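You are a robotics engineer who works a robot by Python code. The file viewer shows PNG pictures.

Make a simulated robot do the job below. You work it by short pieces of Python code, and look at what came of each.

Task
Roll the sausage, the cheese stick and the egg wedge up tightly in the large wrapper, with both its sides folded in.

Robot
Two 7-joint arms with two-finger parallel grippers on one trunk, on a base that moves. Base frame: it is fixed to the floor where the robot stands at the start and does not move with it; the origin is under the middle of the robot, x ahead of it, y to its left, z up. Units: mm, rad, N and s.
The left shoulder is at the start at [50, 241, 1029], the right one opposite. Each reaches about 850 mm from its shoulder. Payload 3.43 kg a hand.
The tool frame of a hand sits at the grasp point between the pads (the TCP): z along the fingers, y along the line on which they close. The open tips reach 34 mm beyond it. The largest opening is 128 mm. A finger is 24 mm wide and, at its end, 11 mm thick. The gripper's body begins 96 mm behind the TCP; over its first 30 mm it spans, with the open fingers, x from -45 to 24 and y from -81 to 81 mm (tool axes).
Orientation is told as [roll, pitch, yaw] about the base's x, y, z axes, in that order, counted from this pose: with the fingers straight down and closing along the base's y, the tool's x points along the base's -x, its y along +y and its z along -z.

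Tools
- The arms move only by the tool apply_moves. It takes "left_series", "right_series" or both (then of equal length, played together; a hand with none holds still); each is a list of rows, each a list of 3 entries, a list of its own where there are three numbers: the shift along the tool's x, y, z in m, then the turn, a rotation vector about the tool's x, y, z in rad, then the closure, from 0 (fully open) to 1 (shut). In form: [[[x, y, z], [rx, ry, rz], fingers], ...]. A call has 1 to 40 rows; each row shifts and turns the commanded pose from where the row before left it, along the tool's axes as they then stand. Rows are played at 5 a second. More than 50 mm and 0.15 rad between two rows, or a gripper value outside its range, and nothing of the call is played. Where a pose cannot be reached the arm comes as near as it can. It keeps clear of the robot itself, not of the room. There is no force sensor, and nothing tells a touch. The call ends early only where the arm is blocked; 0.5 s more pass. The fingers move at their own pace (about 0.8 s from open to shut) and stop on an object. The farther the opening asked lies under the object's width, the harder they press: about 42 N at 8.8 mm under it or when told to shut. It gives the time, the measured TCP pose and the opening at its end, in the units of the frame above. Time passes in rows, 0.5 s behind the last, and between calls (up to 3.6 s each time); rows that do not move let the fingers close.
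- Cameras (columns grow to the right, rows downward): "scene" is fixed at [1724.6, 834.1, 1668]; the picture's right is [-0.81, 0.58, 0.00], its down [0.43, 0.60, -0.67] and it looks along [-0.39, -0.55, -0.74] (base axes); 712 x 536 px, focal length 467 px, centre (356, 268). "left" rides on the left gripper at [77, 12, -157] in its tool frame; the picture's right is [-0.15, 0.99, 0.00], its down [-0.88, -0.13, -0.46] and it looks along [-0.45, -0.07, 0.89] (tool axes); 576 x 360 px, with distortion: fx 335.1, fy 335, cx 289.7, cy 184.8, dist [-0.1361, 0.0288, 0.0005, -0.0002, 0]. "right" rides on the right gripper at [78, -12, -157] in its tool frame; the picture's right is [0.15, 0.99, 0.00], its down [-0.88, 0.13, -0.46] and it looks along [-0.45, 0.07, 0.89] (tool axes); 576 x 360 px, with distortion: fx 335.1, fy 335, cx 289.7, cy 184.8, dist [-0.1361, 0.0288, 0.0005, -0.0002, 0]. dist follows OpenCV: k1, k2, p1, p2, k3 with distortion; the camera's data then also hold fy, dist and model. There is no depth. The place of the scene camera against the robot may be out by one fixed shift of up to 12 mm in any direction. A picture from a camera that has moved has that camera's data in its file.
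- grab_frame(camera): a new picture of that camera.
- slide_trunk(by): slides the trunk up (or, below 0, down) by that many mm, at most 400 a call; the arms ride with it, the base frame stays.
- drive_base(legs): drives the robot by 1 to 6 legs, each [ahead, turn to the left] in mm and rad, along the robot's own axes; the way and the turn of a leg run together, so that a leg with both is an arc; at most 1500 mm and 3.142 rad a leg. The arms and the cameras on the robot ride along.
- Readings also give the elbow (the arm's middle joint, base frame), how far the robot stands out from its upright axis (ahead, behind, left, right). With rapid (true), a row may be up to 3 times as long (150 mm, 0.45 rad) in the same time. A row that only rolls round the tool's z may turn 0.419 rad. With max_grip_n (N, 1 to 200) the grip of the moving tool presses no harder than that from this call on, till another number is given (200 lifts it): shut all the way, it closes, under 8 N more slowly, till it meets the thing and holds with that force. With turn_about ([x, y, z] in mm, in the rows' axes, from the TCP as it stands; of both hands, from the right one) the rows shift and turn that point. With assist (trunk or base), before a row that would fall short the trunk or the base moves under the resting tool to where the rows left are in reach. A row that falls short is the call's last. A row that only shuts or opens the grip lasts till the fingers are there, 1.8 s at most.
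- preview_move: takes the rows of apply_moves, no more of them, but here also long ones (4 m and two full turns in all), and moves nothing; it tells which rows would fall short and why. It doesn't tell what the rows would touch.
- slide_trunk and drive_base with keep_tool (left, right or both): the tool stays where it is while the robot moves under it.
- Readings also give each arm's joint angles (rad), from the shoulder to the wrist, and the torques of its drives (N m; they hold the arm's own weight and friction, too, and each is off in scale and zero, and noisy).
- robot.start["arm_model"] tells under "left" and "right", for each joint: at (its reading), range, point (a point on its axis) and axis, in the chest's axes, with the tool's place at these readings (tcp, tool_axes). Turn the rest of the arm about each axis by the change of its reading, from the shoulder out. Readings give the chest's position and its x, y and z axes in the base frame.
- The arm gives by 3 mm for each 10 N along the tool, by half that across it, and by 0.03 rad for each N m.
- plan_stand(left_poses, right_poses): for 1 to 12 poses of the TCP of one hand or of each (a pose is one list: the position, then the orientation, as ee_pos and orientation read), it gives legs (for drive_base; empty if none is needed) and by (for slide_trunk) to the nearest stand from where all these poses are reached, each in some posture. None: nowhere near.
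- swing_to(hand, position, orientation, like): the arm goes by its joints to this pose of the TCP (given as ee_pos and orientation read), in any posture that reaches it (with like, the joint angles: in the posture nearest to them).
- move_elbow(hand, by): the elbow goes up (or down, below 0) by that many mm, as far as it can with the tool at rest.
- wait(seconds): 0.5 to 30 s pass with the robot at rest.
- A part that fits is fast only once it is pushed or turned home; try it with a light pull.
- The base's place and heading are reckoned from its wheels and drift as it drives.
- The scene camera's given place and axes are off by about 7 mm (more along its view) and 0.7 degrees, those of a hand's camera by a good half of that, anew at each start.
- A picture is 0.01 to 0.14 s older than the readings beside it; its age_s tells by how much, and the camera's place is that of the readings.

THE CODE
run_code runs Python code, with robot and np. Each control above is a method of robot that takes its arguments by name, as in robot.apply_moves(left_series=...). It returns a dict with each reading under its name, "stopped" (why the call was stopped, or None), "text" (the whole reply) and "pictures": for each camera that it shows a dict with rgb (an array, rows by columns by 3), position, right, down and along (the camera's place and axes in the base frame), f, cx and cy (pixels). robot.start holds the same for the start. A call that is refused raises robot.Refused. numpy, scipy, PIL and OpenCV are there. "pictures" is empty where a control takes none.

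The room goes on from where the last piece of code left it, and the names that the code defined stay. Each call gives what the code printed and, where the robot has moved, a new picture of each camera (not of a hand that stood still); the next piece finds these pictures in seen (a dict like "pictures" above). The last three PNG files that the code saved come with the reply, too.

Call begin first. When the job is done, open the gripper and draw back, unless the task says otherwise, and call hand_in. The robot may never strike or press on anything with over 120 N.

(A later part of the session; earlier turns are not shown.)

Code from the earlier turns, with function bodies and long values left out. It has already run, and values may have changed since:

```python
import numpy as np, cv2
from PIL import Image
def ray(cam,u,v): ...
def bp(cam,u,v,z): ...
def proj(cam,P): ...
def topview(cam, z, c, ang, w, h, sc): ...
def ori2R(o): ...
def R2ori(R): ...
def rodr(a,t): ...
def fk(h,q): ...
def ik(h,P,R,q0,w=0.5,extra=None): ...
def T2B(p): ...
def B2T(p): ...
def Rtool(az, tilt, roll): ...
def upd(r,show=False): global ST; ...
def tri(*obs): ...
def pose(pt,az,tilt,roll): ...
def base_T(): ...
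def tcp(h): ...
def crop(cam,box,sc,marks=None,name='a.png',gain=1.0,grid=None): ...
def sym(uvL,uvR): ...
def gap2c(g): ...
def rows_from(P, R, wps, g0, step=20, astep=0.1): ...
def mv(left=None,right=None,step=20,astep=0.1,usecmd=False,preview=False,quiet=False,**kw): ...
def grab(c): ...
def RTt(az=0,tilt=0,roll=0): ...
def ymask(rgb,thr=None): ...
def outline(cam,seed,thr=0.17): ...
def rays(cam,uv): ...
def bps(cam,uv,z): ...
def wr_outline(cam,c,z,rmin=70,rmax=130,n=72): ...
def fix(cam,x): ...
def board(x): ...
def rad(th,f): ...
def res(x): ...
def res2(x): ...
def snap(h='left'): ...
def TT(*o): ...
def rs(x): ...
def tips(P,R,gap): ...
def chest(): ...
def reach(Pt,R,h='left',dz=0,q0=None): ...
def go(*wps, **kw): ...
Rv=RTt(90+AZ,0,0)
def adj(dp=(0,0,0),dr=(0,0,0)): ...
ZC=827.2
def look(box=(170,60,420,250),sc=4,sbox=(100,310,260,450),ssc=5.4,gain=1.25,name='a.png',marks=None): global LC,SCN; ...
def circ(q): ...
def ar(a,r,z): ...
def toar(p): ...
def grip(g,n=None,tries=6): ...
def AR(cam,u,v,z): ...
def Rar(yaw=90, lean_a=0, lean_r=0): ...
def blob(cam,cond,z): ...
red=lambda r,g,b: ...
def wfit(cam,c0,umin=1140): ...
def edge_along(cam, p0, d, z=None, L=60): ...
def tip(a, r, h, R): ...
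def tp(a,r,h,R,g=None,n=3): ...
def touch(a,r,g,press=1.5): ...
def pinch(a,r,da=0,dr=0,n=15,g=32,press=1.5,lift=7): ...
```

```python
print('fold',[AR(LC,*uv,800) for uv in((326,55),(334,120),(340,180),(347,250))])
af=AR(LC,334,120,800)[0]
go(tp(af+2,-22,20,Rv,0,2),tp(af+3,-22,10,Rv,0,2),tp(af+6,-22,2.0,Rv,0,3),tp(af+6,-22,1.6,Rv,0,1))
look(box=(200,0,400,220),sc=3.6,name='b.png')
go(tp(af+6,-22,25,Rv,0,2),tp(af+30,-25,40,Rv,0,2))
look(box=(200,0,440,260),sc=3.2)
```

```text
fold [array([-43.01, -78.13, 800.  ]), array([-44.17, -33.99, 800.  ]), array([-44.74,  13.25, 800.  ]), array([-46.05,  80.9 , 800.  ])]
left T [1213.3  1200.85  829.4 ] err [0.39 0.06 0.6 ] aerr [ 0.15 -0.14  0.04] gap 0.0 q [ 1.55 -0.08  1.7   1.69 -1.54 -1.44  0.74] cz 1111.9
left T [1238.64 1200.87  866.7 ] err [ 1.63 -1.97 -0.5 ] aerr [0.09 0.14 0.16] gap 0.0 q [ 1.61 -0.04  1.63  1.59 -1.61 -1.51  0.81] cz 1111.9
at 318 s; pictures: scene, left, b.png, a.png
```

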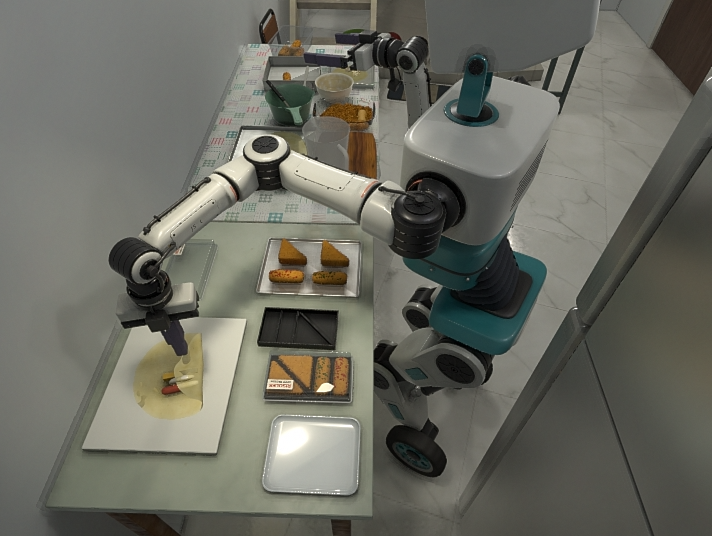

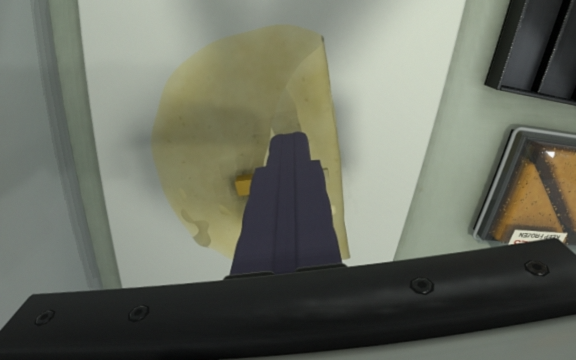

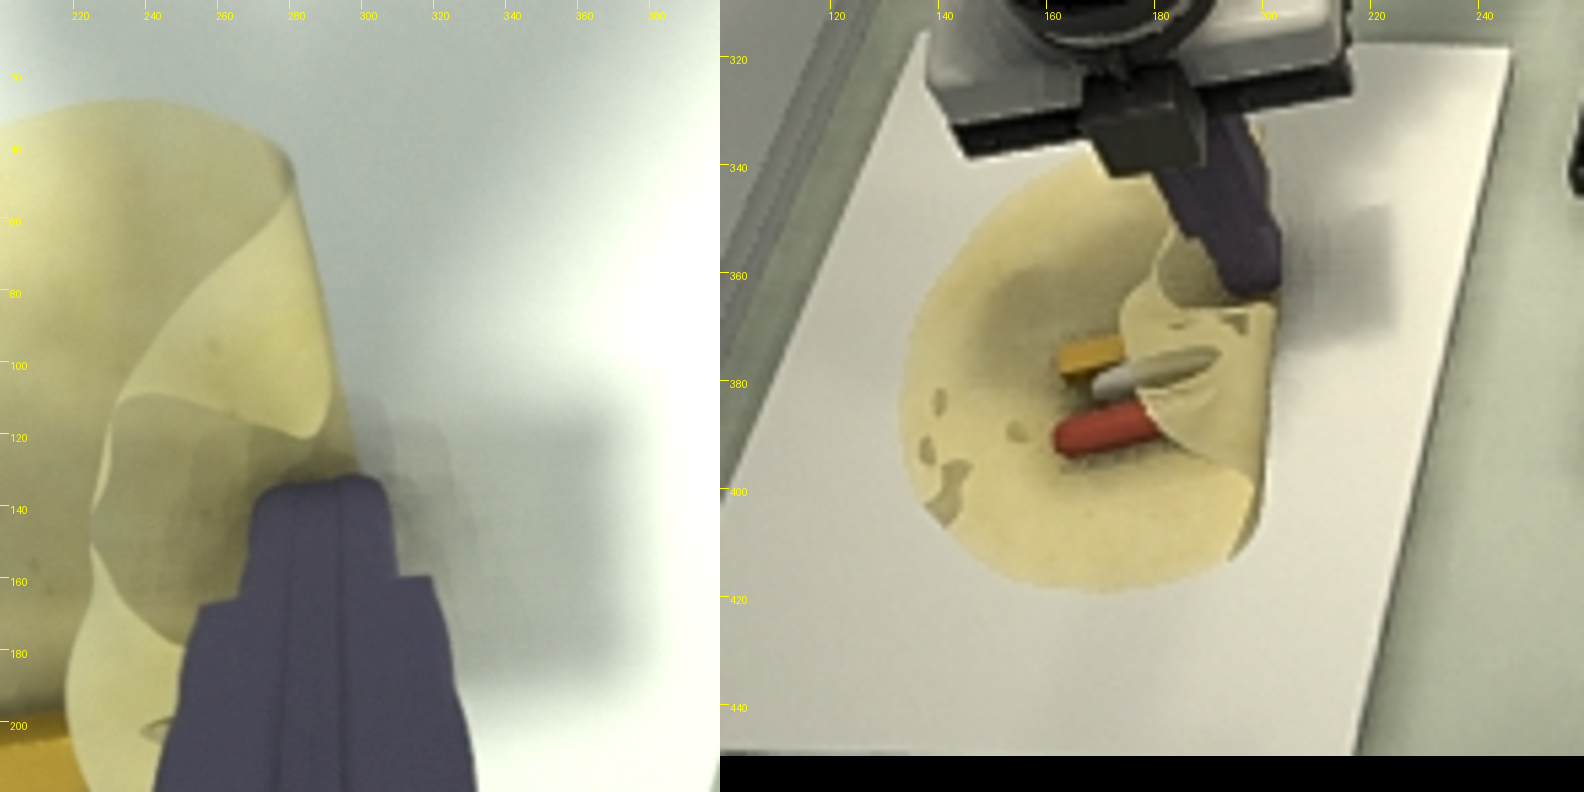

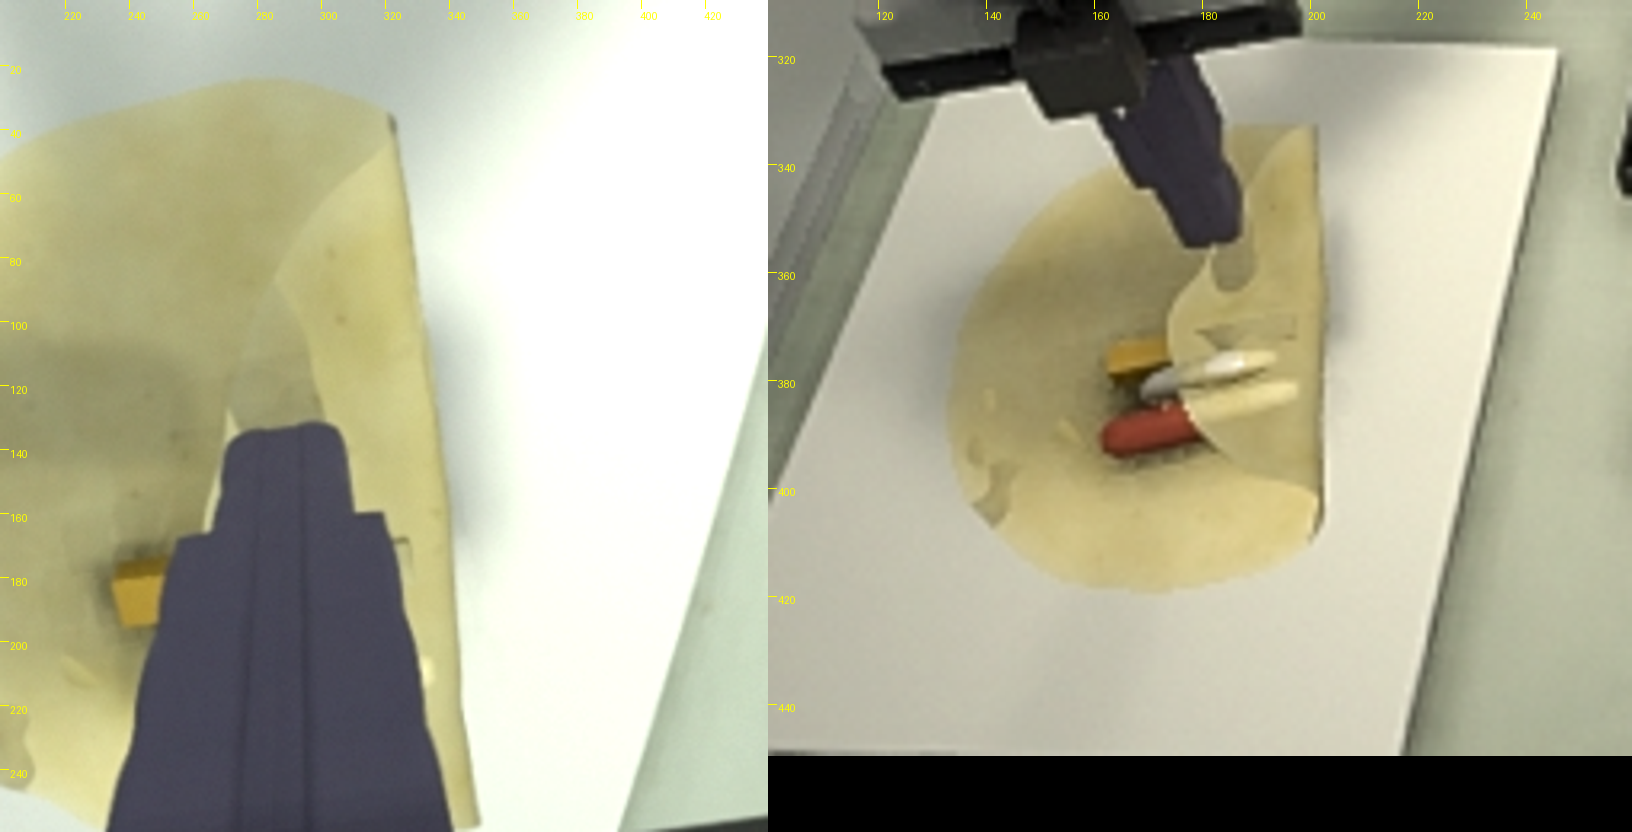

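```python
def sdiff(a,b,box=(120,325,235,430)):
    x0,y0,x1,y1=box;A=cv2.GaussianBlur(ymask(a['rgb']),(0,0),1)[y0:y1,x0:x1];B=cv2.GaussianBlur(ymask(b['rgb']),(0,0),1)[y0:y1,x0:x1]
    return int((np.abs(A-B)>0.1).sum())
def hold(T,lim=40):
    s0=grab('scene');t=0
    for dt in [0.5,0.5,1]+[2]*20:
        upd(robot.wait(seconds=dt));t+=dt;d=sdiff(s0,grab('scene'));print(d,end=' ')
        if d>lim or t>=T: break
    print()
go(tp(af+2,-22,20,Rv,0,2),tp(af+2,-22,10,Rv,0,2),tp(af+5,-22,1.5,Rv,0,3),tp(af+5,-22,0.3,Rv,0,1))
hold(10)
go(tp(af+5,-22,25,Rv,0,2),tp(-10,-35,42,Rar(90,0,30),128,5))
look(box=(150,0,430,200),sc=4,sbox=(120,320,220,430),ssc=7)
```

```text
left T [1211.94 1199.82  827.3 ] err [ 0.01 -0.76 -0.2 ] aerr [ 0.02 -0.11  0.1 ] gap 0.0 q [ 1.54 -0.08  1.69  1.7  -1.53 -1.45  0.73] cz 1112.0
0 0 0 0 0 0 0 
left T [1246.47 1176.31  865.1 ] err [-0.23 -0.99  0.46] aerr [ 0.27 -0.04 -0.01] gap 128.0 q [ 1.39 -0.25  1.45  1.42 -1.88 -1.43  1.23] cz 1110.1
at 332 s; pictures: scene, left, a.png
```

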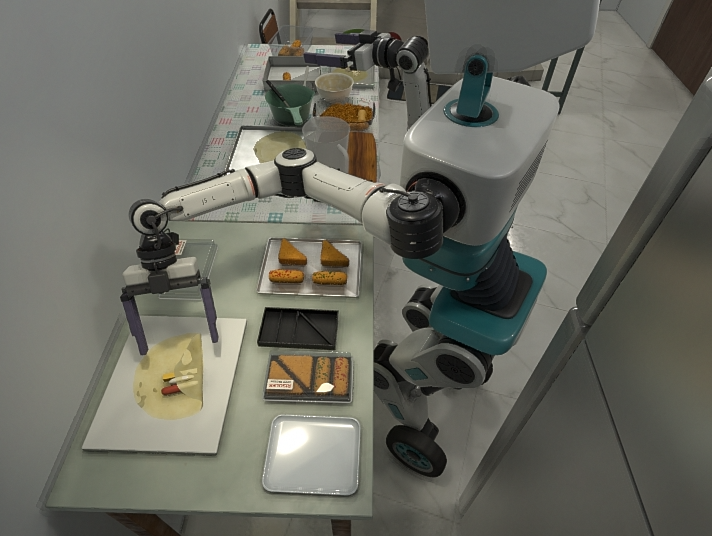

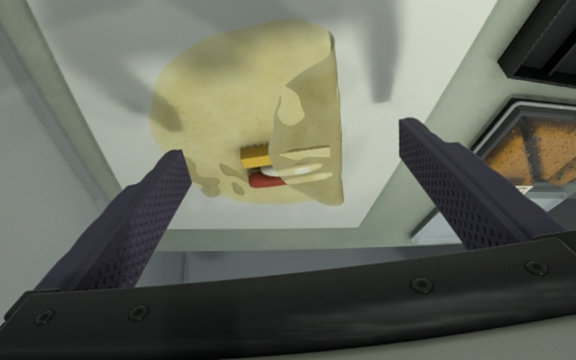

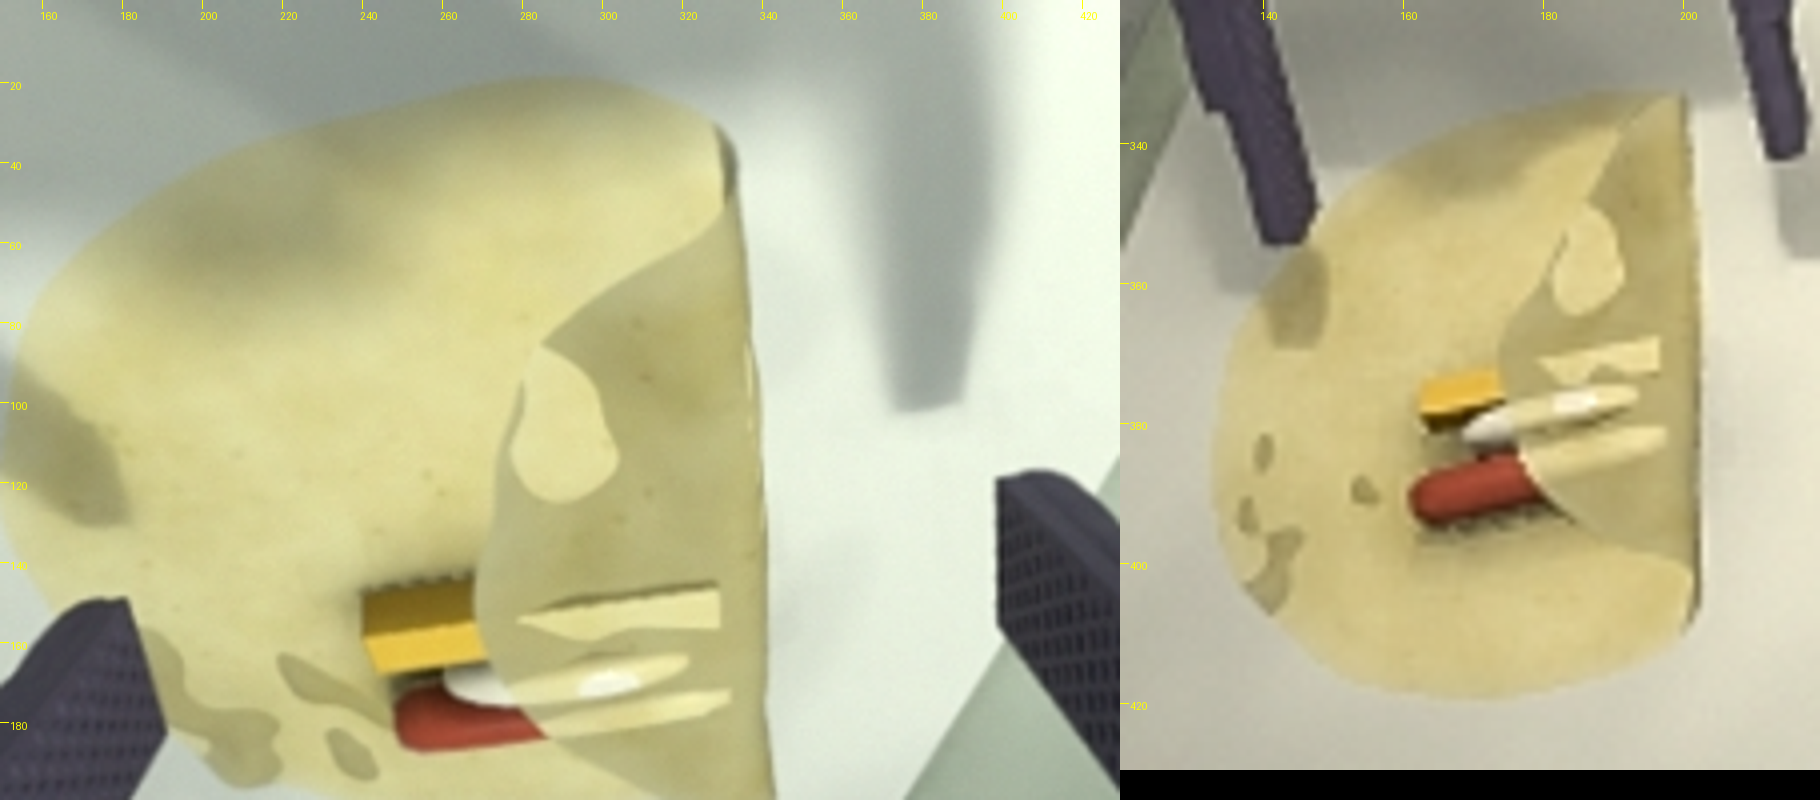

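```python
L0=LC;ims=[]
for i in range(2):
    upd(robot.wait(seconds=4));c=snap();ims.append(c)
Image.fromarray(np.hstack([np.array(crop(c,(230,10,370,210),4,name=None,gain=1.25,grid=20)) for c in [L0]+ims])).save('a.png')
```

```text
at 340 s; pictures: scene, a.png
```

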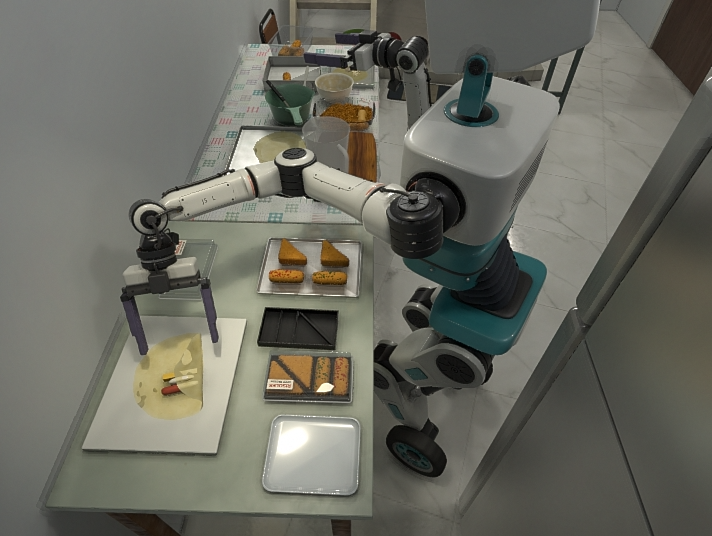

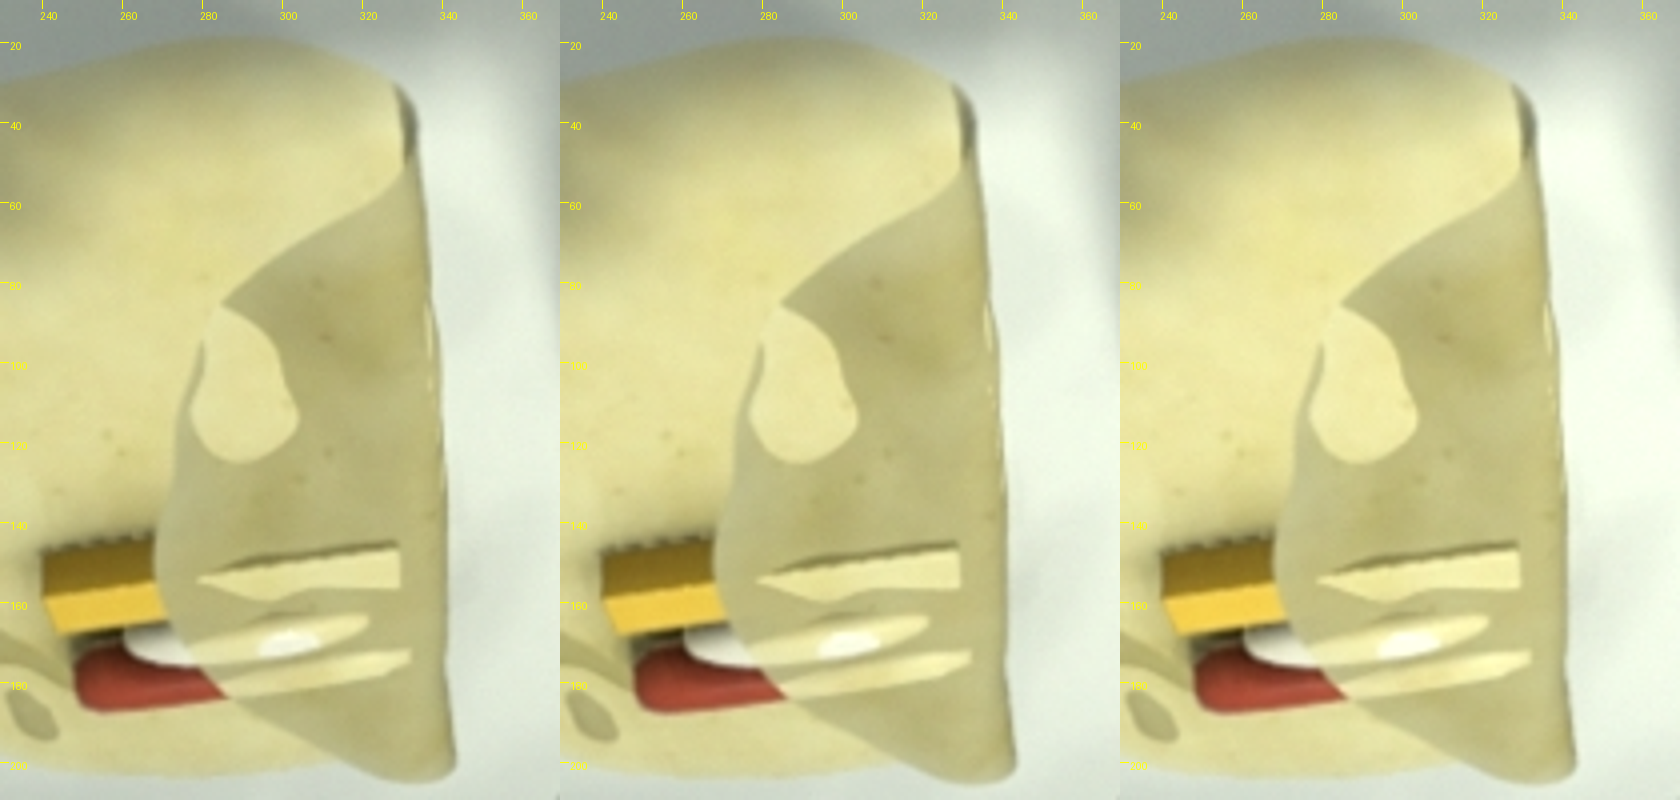

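```python
go(tp(af+2,-48,35,Rv,0,5),tp(af+2,-48,12,Rv,0,2),tp(af+5,-48,1.5,Rv,0,3),tp(af+5,-48,0.3,Rv,0,1))
hold(6)
go(tp(af+5,-48,35,Rv,0,2),tp(30,-10,60,Rv,128,4))
look(box=(130,0,490,260),sc=3)
V3=LC
print([edge_along(LC,(70,r_),(1,0),L=35) for r_ in(-20,-10,0,10,20)])
```

```text
left T [1216.94 1173.87  829.5 ] err [-0.39 -1.28  2.  ] aerr [ 0.39  0.08 -0.24] gap 0.0 q [ 1.54 -0.14  1.69  1.69 -1.53 -1.45  0.8 ] cz 1111.3
0 0 0 0 0 
left T [1277.16 1226.2   886.2 ] err [ 0.07 -0.5  -1.  ] aerr [ 0.28  0.06 -0.36] gap 128.0 q [ 1.65  0.11  1.61  1.36 -1.66 -1.54  0.89] cz 1108.1
[(array([ 92., -20.]), 0.16), (array([ 92., -10.]), 0.17), (array([92.25,  0.  ]), 0.15), (array([92.5, 10. ]), 0.17), (array([90.75, 20.  ]), 0.16)]
at 350 s; pictures: scene, left, a.png
```

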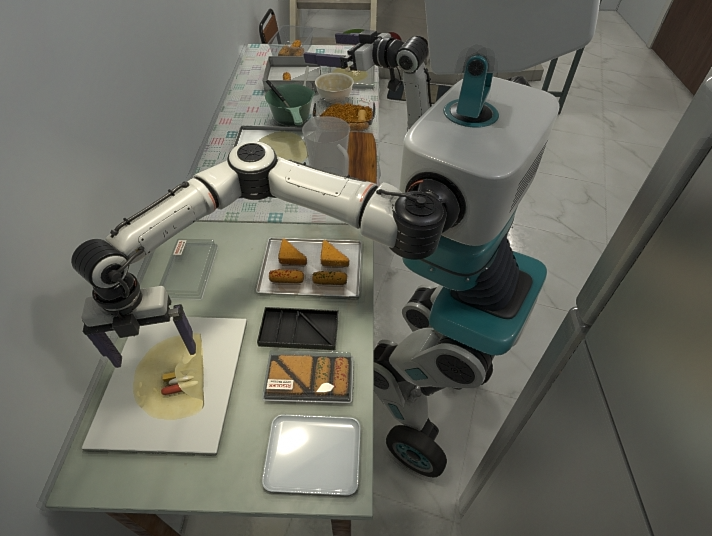

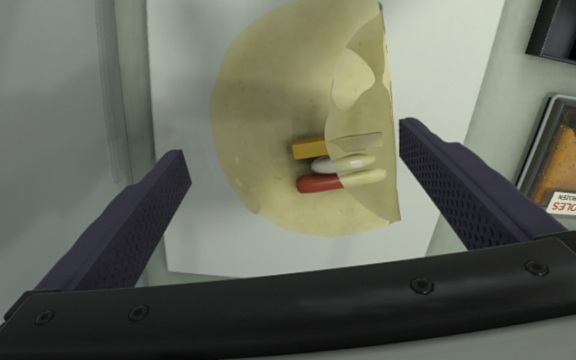

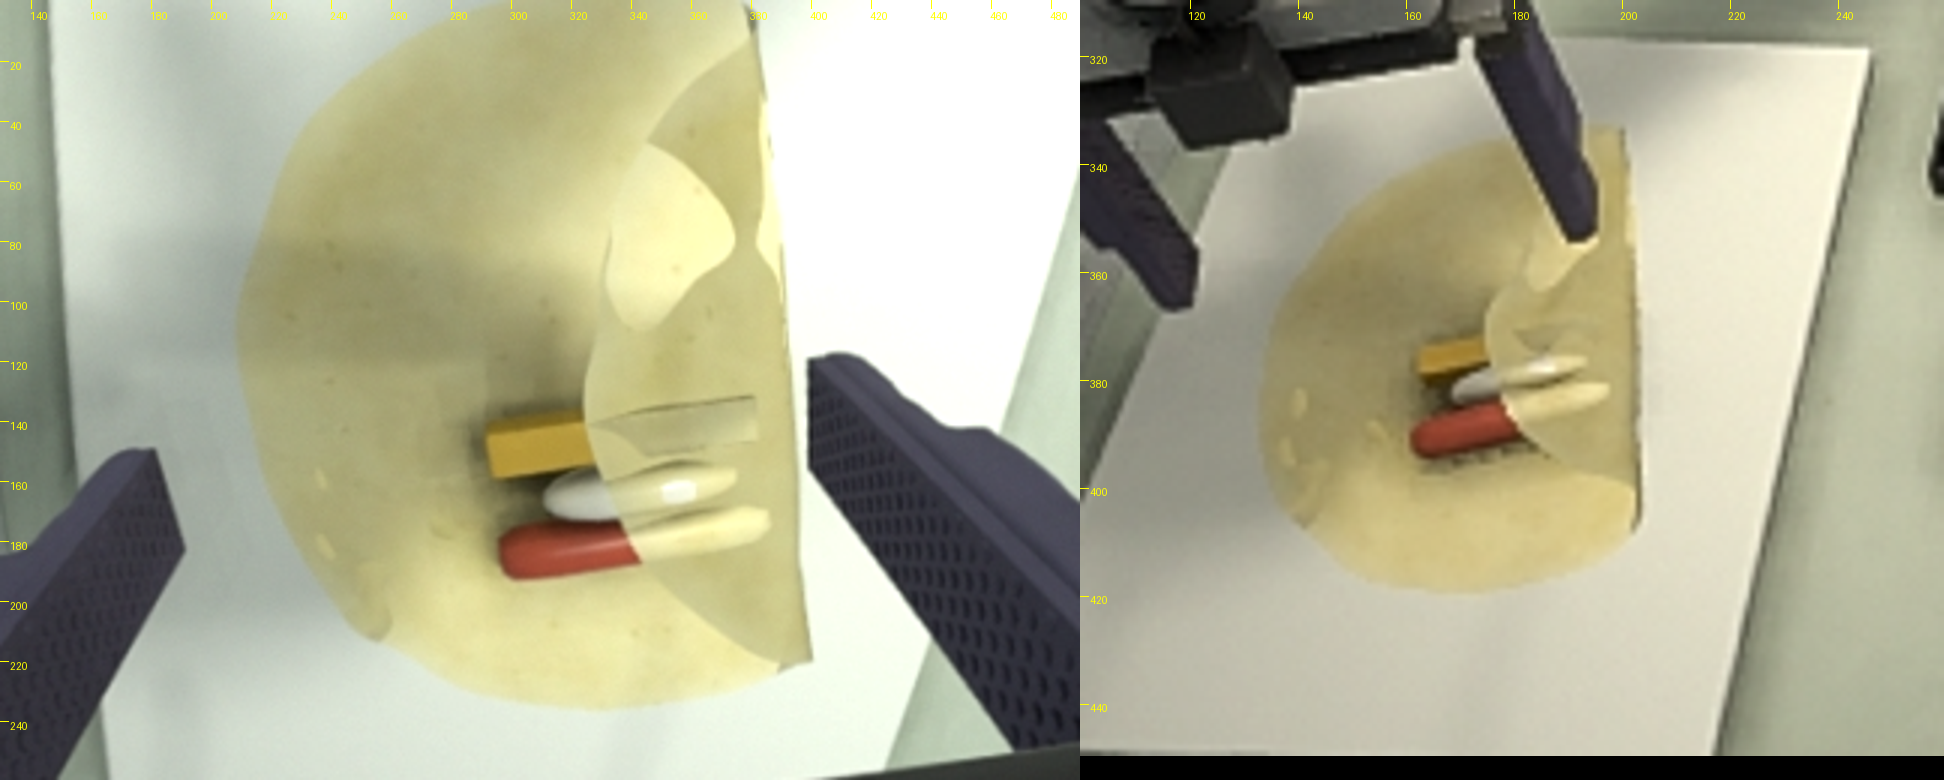

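```python
print('cheese end',AR(V3,292,144,805.8),AR(V3,294,159,805.8),'saus end',AR(V3,296,184,803),'flap',AR(V3,324,130,806),'fold',[AR(V3,*uv,799) for uv in((383,20),(392,100),(396,170),(400,218))])
grip(32,200)
go((ar(80.8,0,860),Rv,32),(ar(80.8,0,836),))
pinch(80.8,0,da=-8)
look(box=(200,20,480,240),sc=3.4)
```

```text
cheese end [ 31.51   1.79 805.8 ] [ 31.74  13.9  805.8 ] saus end [ 33.31  36.54 803.  ] flap [  7.04  -5.66 806.  ] fold [array([-40.71, -74.65, 799.  ]), array([-44.88, -19.29, 799.  ]), array([-47.21,  37.68, 799.  ]), array([-50.86,  84.3 , 799.  ])]
gap 32.0
left T [1323.27 1246.5   836.5 ] err [-1.44 -0.55  0.5 ] aerr [-0.02 -0.18 -0.3 ] gap 32.0 q [ 1.54  0.29  1.67  1.02 -1.59 -1.48  1.03] cz 1108.1
offset [-0.8 -0.9  0.7] cmd 826.0 measured 827.7
left T [1316.06 1243.92  833.8 ] err [-0.82 -1.46 -0.73] aerr [ 0.15 -0.14  0.1 ] gap 2.8 q [ 1.53  0.26  1.66  1.08 -1.58 -1.48  1.01] cz 1108.1
at 360 s; pictures: scene, left, a.png
```

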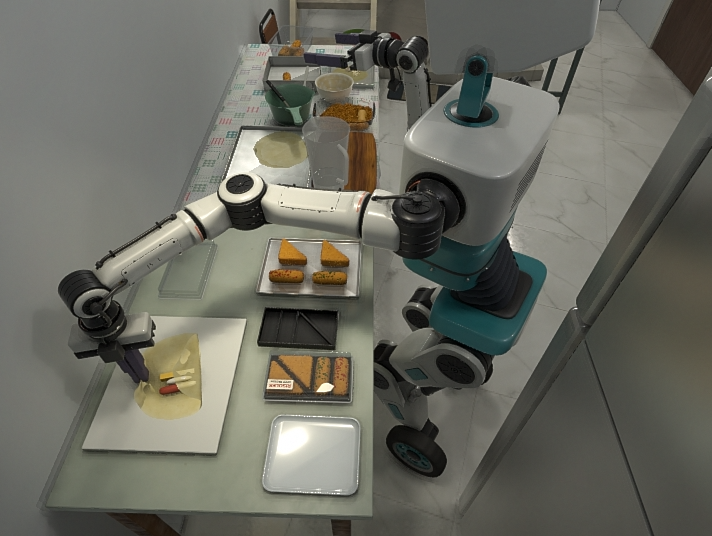

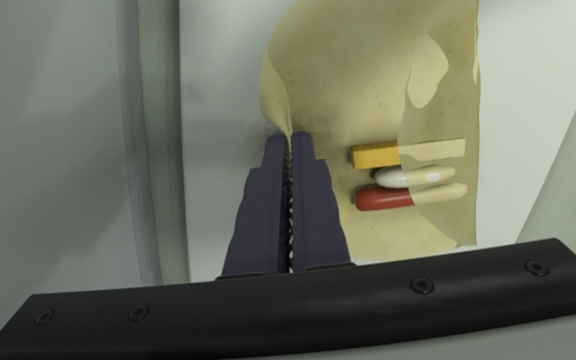

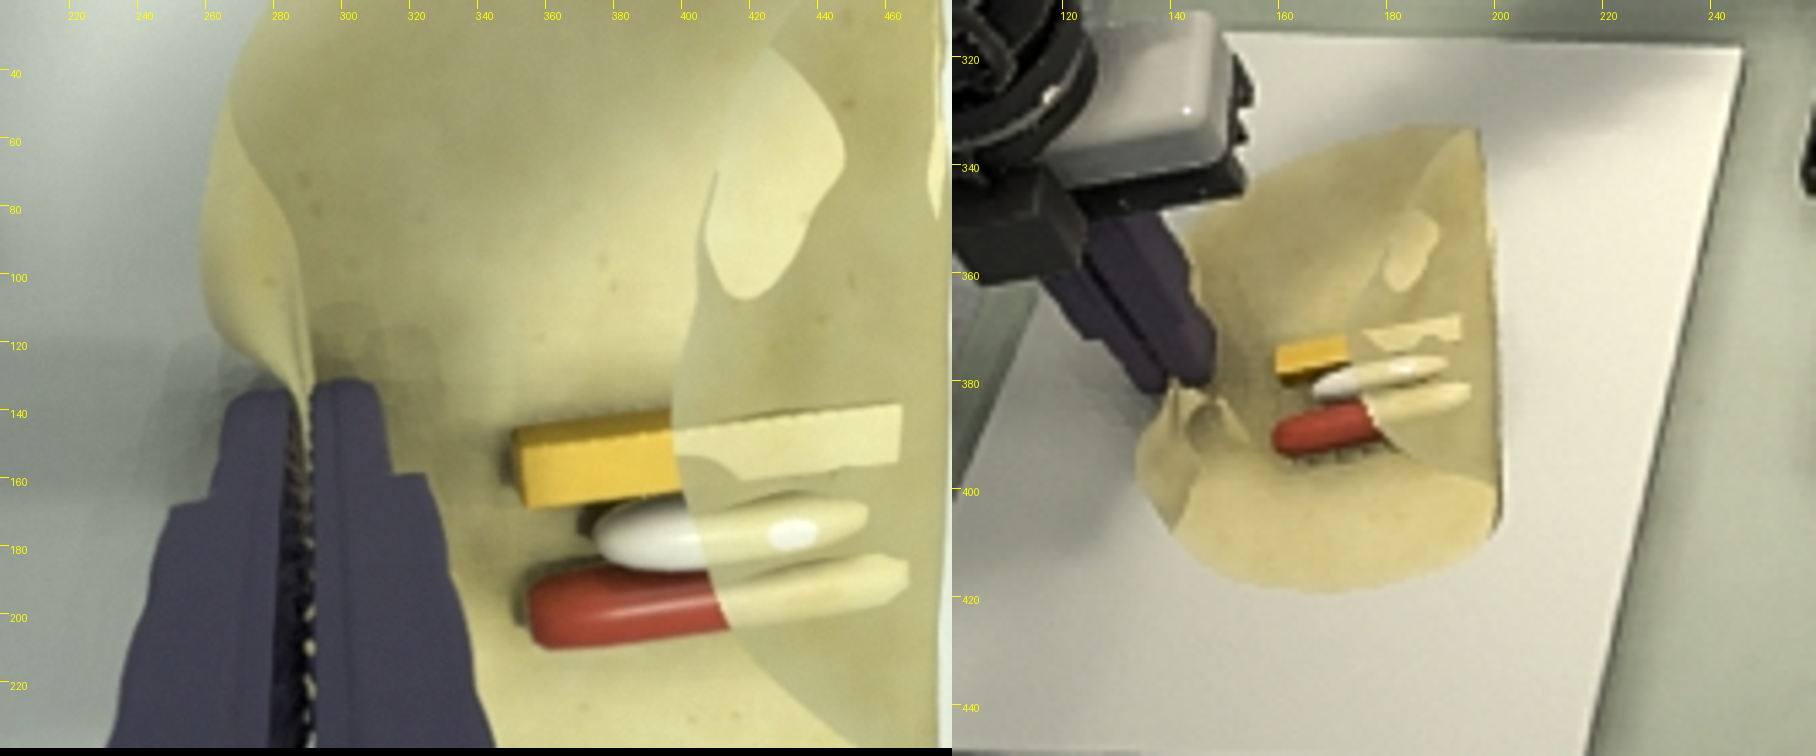

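```python
go(tp(68,0,16,Rar(90,3)),tp(60,0,26,Rar(90,9)),tp(49,0,32,Rar(90,16)),tp(37,0,33,Rar(90,24)),tp(26,0,30,Rar(90,31)),tp(18,0,26,Rar(90,37)),tp(12,0,24,Rar(90,40)))
look(box=(180,0,460,240),sc=3.4)
```

```text
left T [1235.13 1226.83  843.4 ] err [-0.9  -1.36  0.15] aerr [ 0.36  0.26 -0.07] gap 2.8 q [ 1.5  -0.26  1.83  2.17 -0.66 -1.16  0.19] cz 1113.0
at 364 s; pictures: scene, left, a.png
```

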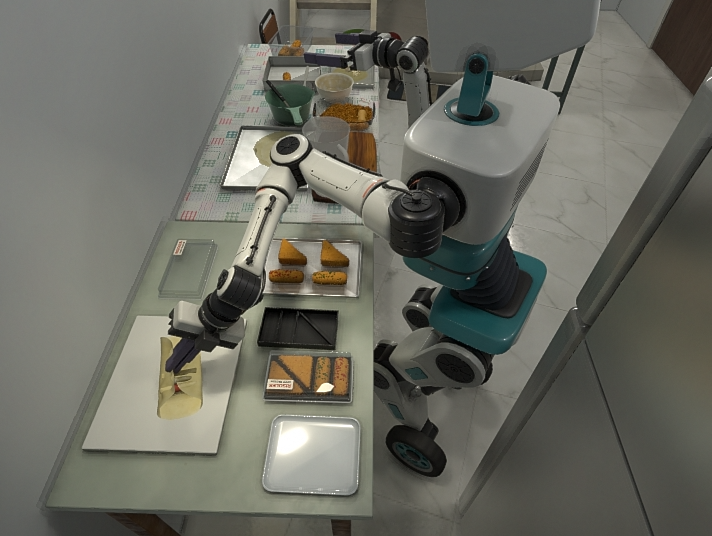

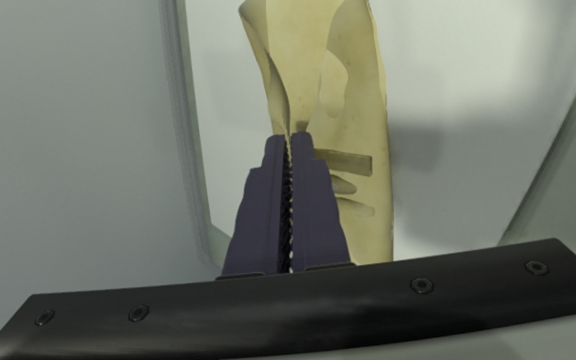

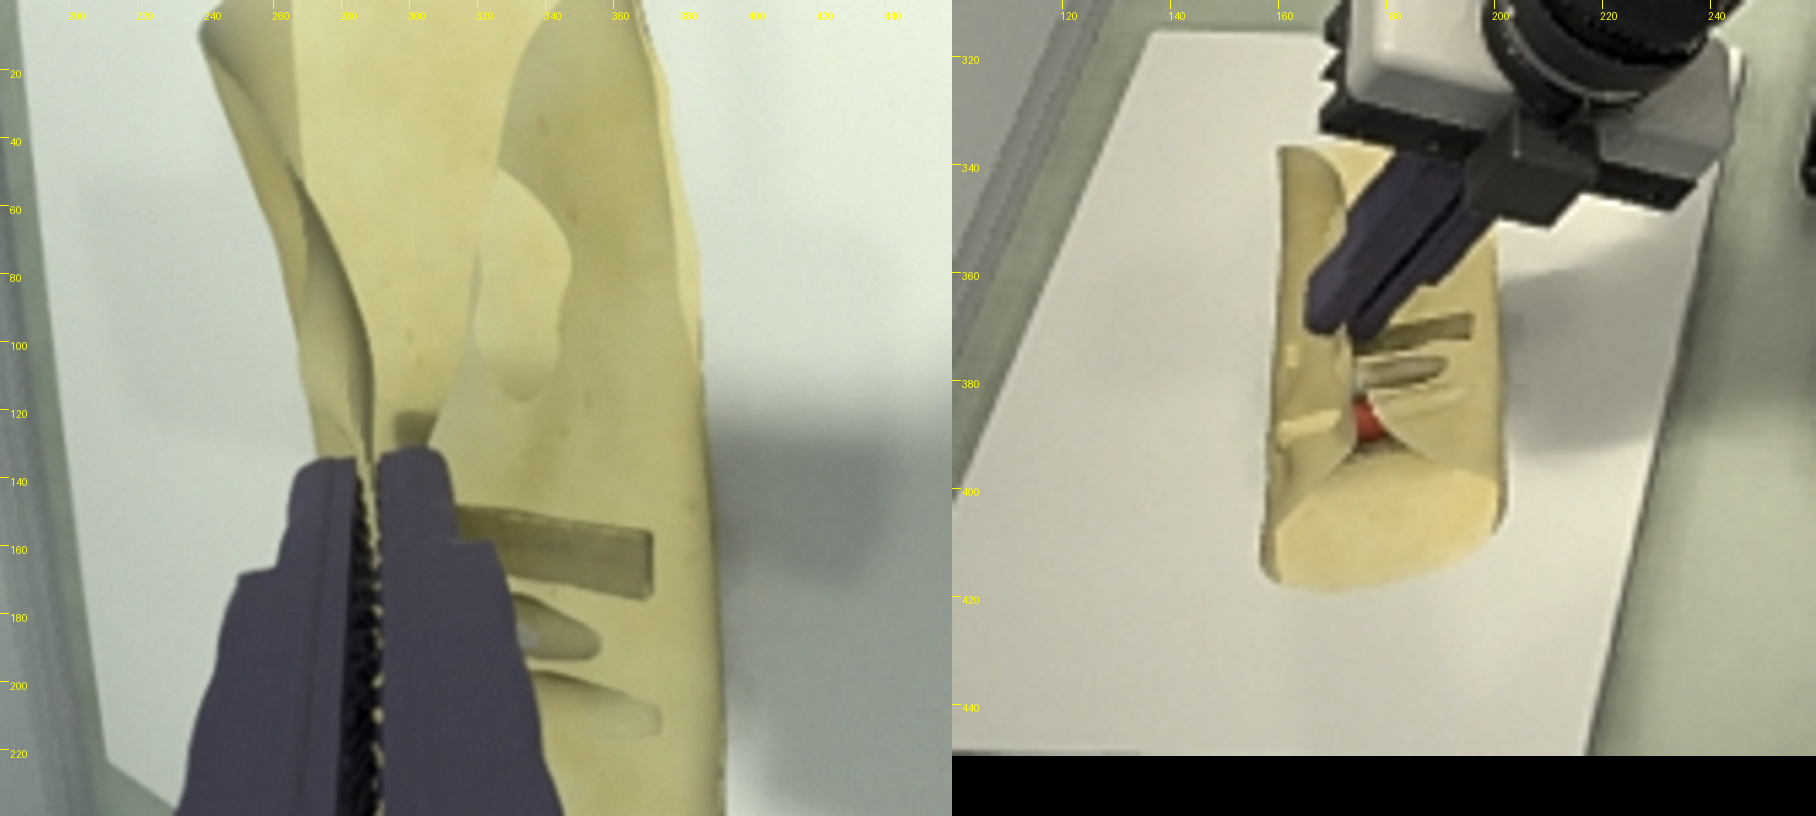

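```python
go(tp(12,0,24,Rar(90,37),6,1),tp(11,0,26,Rar(90,29),19,2),tp(-3,0,25,Rar(90,15),22,2),tp(-20,0,24,Rar(90,5),22,2),tp(-10,-10,45,Rv,22,1),tp(10,-28,42,Rv,1,2),max_grip_n=200)
look(box=(170,0,470,260),sc=3)
```

```text
left T [1260.9  1202.95  867.8 ] err [-0.37 -1.98 -1.4 ] aerr [ 0.13  0.2  -0.13] gap 0.1 q [ 1.63  0.02  1.66  1.46 -1.64 -1.49  0.87] cz 1113.0
at 367 s; pictures: scene, left, a.png
```

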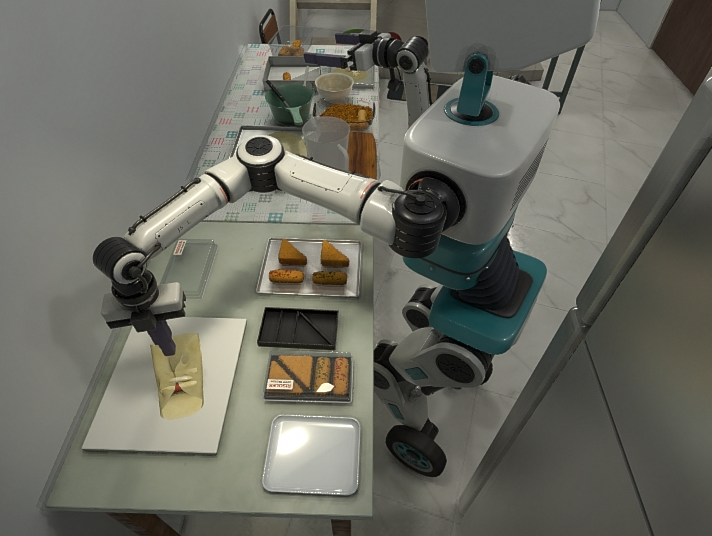

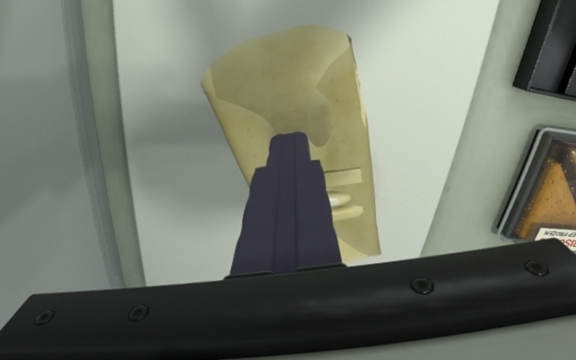

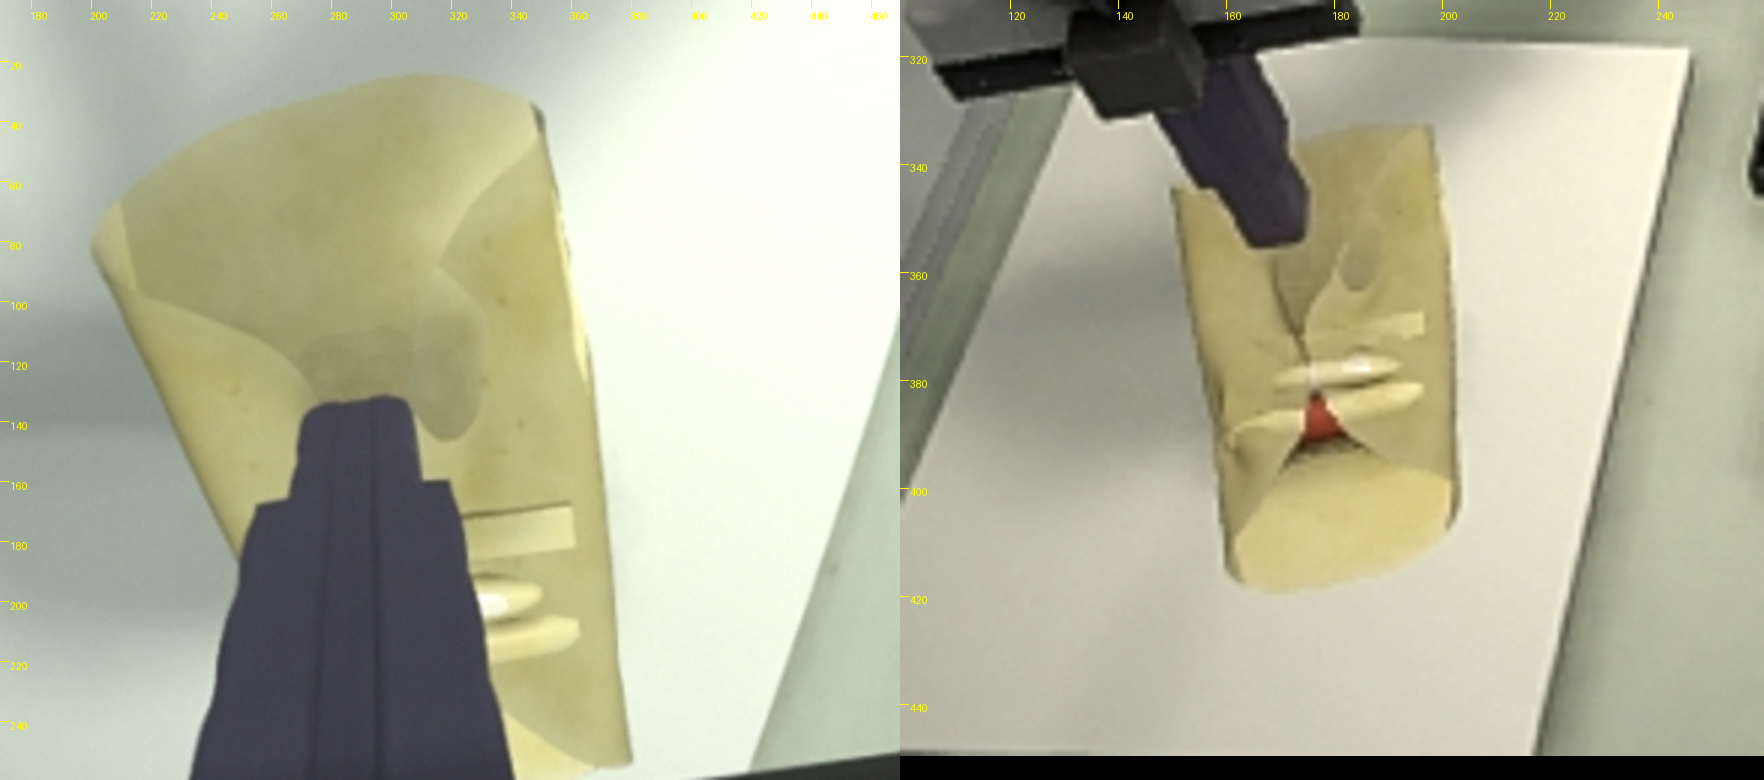

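```python
print('fold',[AR(LC,*uv,800) for uv in((201,85),(222,128),(248,185))])
c=snap();E=[edge_along(c,(38,r_),(1,0),z=799,L=60) for r_ in(-45,-30,-15)];print(E)
f0=E[1][0][0]
if f0<68:
    d=2*(f0-38)
    go(tp(f0+8,-28,28,Rv,0,2),tp(f0+8,-28,6,Rv,0,2),tp(f0+8-d,-26,3.5,Rv,0,6),tp(f0+8-d,-26,0.3,Rv,0,2))
look(box=(190,0,430,240),sc=3.4)
```

```text
fold [array([ 62.87, -70.94, 800.  ]), array([ 55.68, -40.09, 800.  ]), array([ 46.57,   5.7 , 800.  ])]
[(array([ 57.5, -45. ]), 0.33), (array([ 54.5, -30. ]), 0.3), (array([ 51.5, -15. ]), 0.28)]
left T [1278.85 1209.41  828.9 ] err [-1.08 -1.53  1.4 ] aerr [ 0.04  0.07 -0.13] gap 0.1 q [ 1.58  0.09  1.72  1.34 -1.61 -1.42  0.92] cz 1109.6
at 369 s; pictures: scene, left, a.png
```

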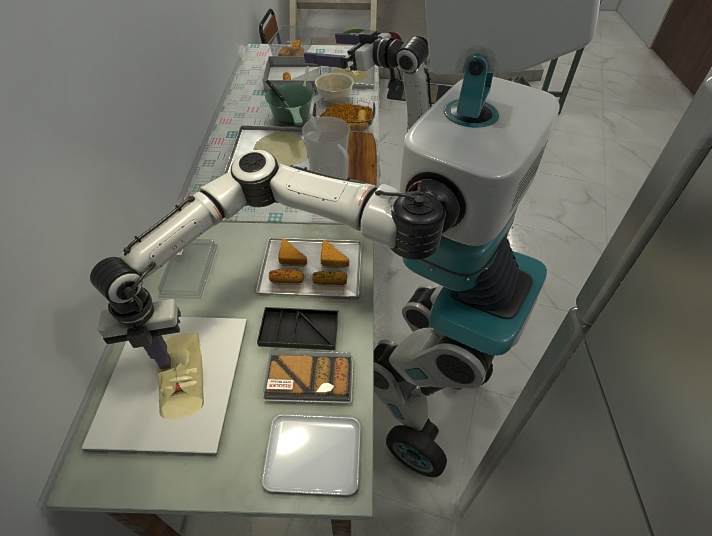

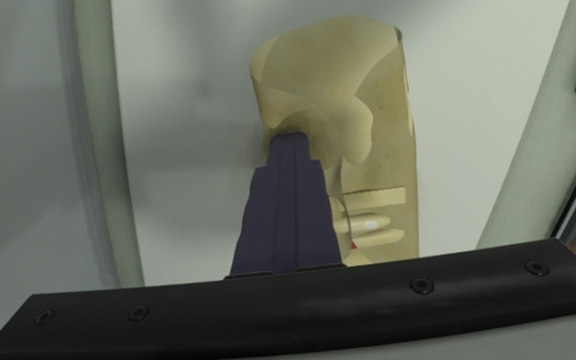

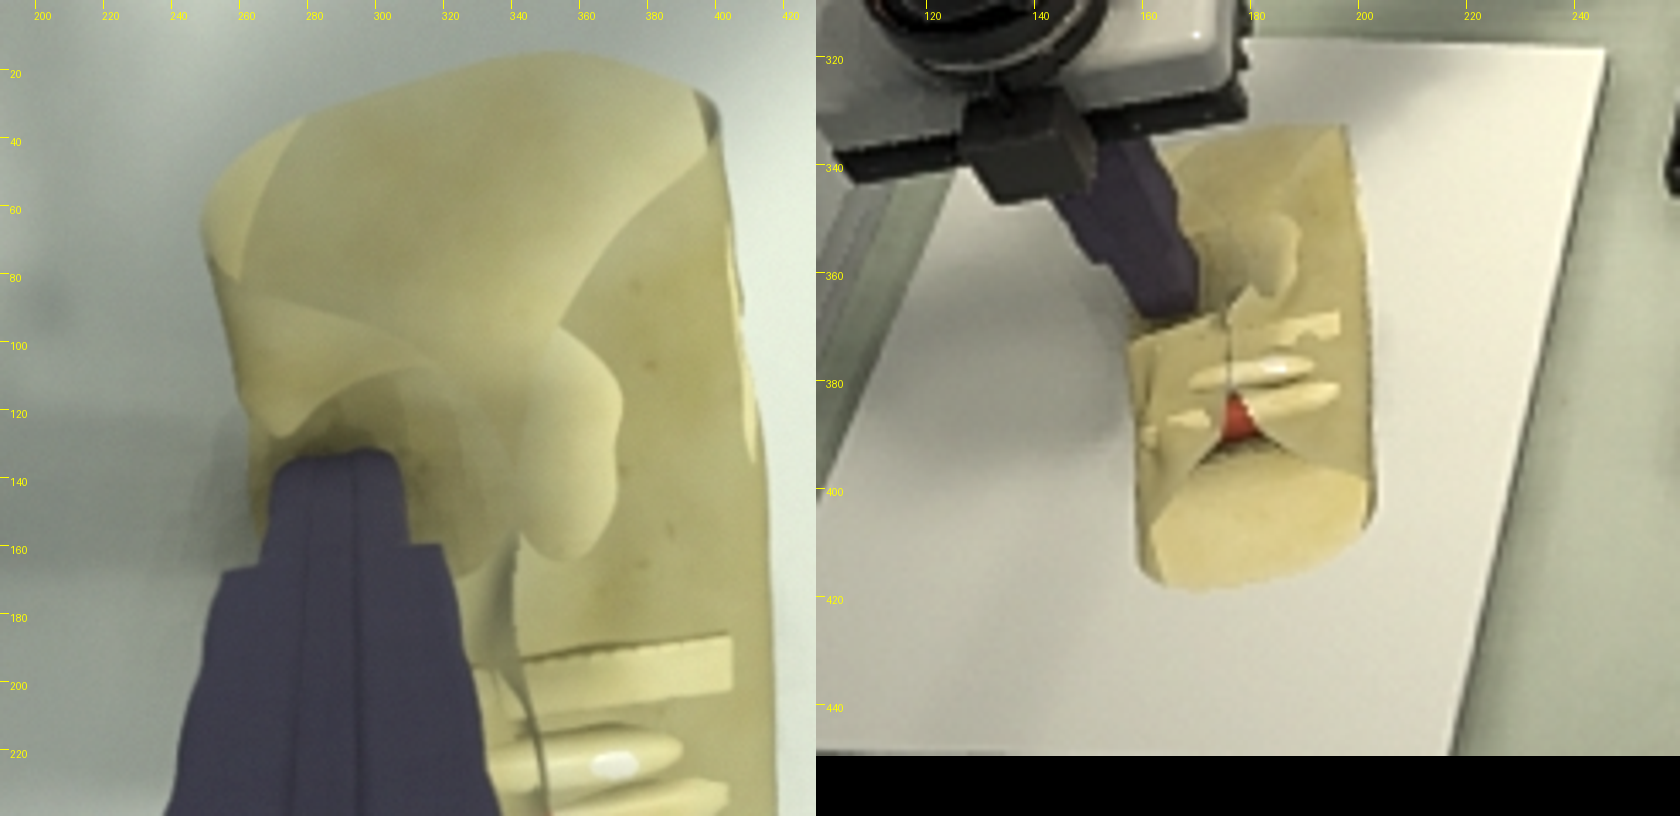

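```python
a0=f0+8-d
go(tp(a0,-26,-0.5,Rv,0,1));hold(8)
go(tp(a0,-26,11,Rv,0,1),tp(48,-26,12,Rv,0,2),tp(48,-26,5,Rv,0,1),tp(37,-26,3,Rv,0,3),tp(37,-26,-0.5,Rv,0,2))
hold(8)
look(box=(190,0,430,240),sc=3.4)
```

```text
left T [1278.91 1209.33  828.8 ] err [-1.02 -1.61  2.1 ] aerr [ 0.04  0.07 -0.13] gap 0.1 q [ 1.58  0.09  1.72  1.34 -1.61 -1.42  0.92] cz 1109.6
0 0 0 0 0 0 
left T [1286.56 1210.99  828.5 ] err [-0.7  -1.51  1.8 ] aerr [ 0.18 -0.02 -0.19] gap 0.1 q [ 1.57  0.11  1.71  1.3  -1.61 -1.43  0.94] cz 1109.7
0 0 0 0 0 0
at 388 s; pictures: scene, left, a.png
```

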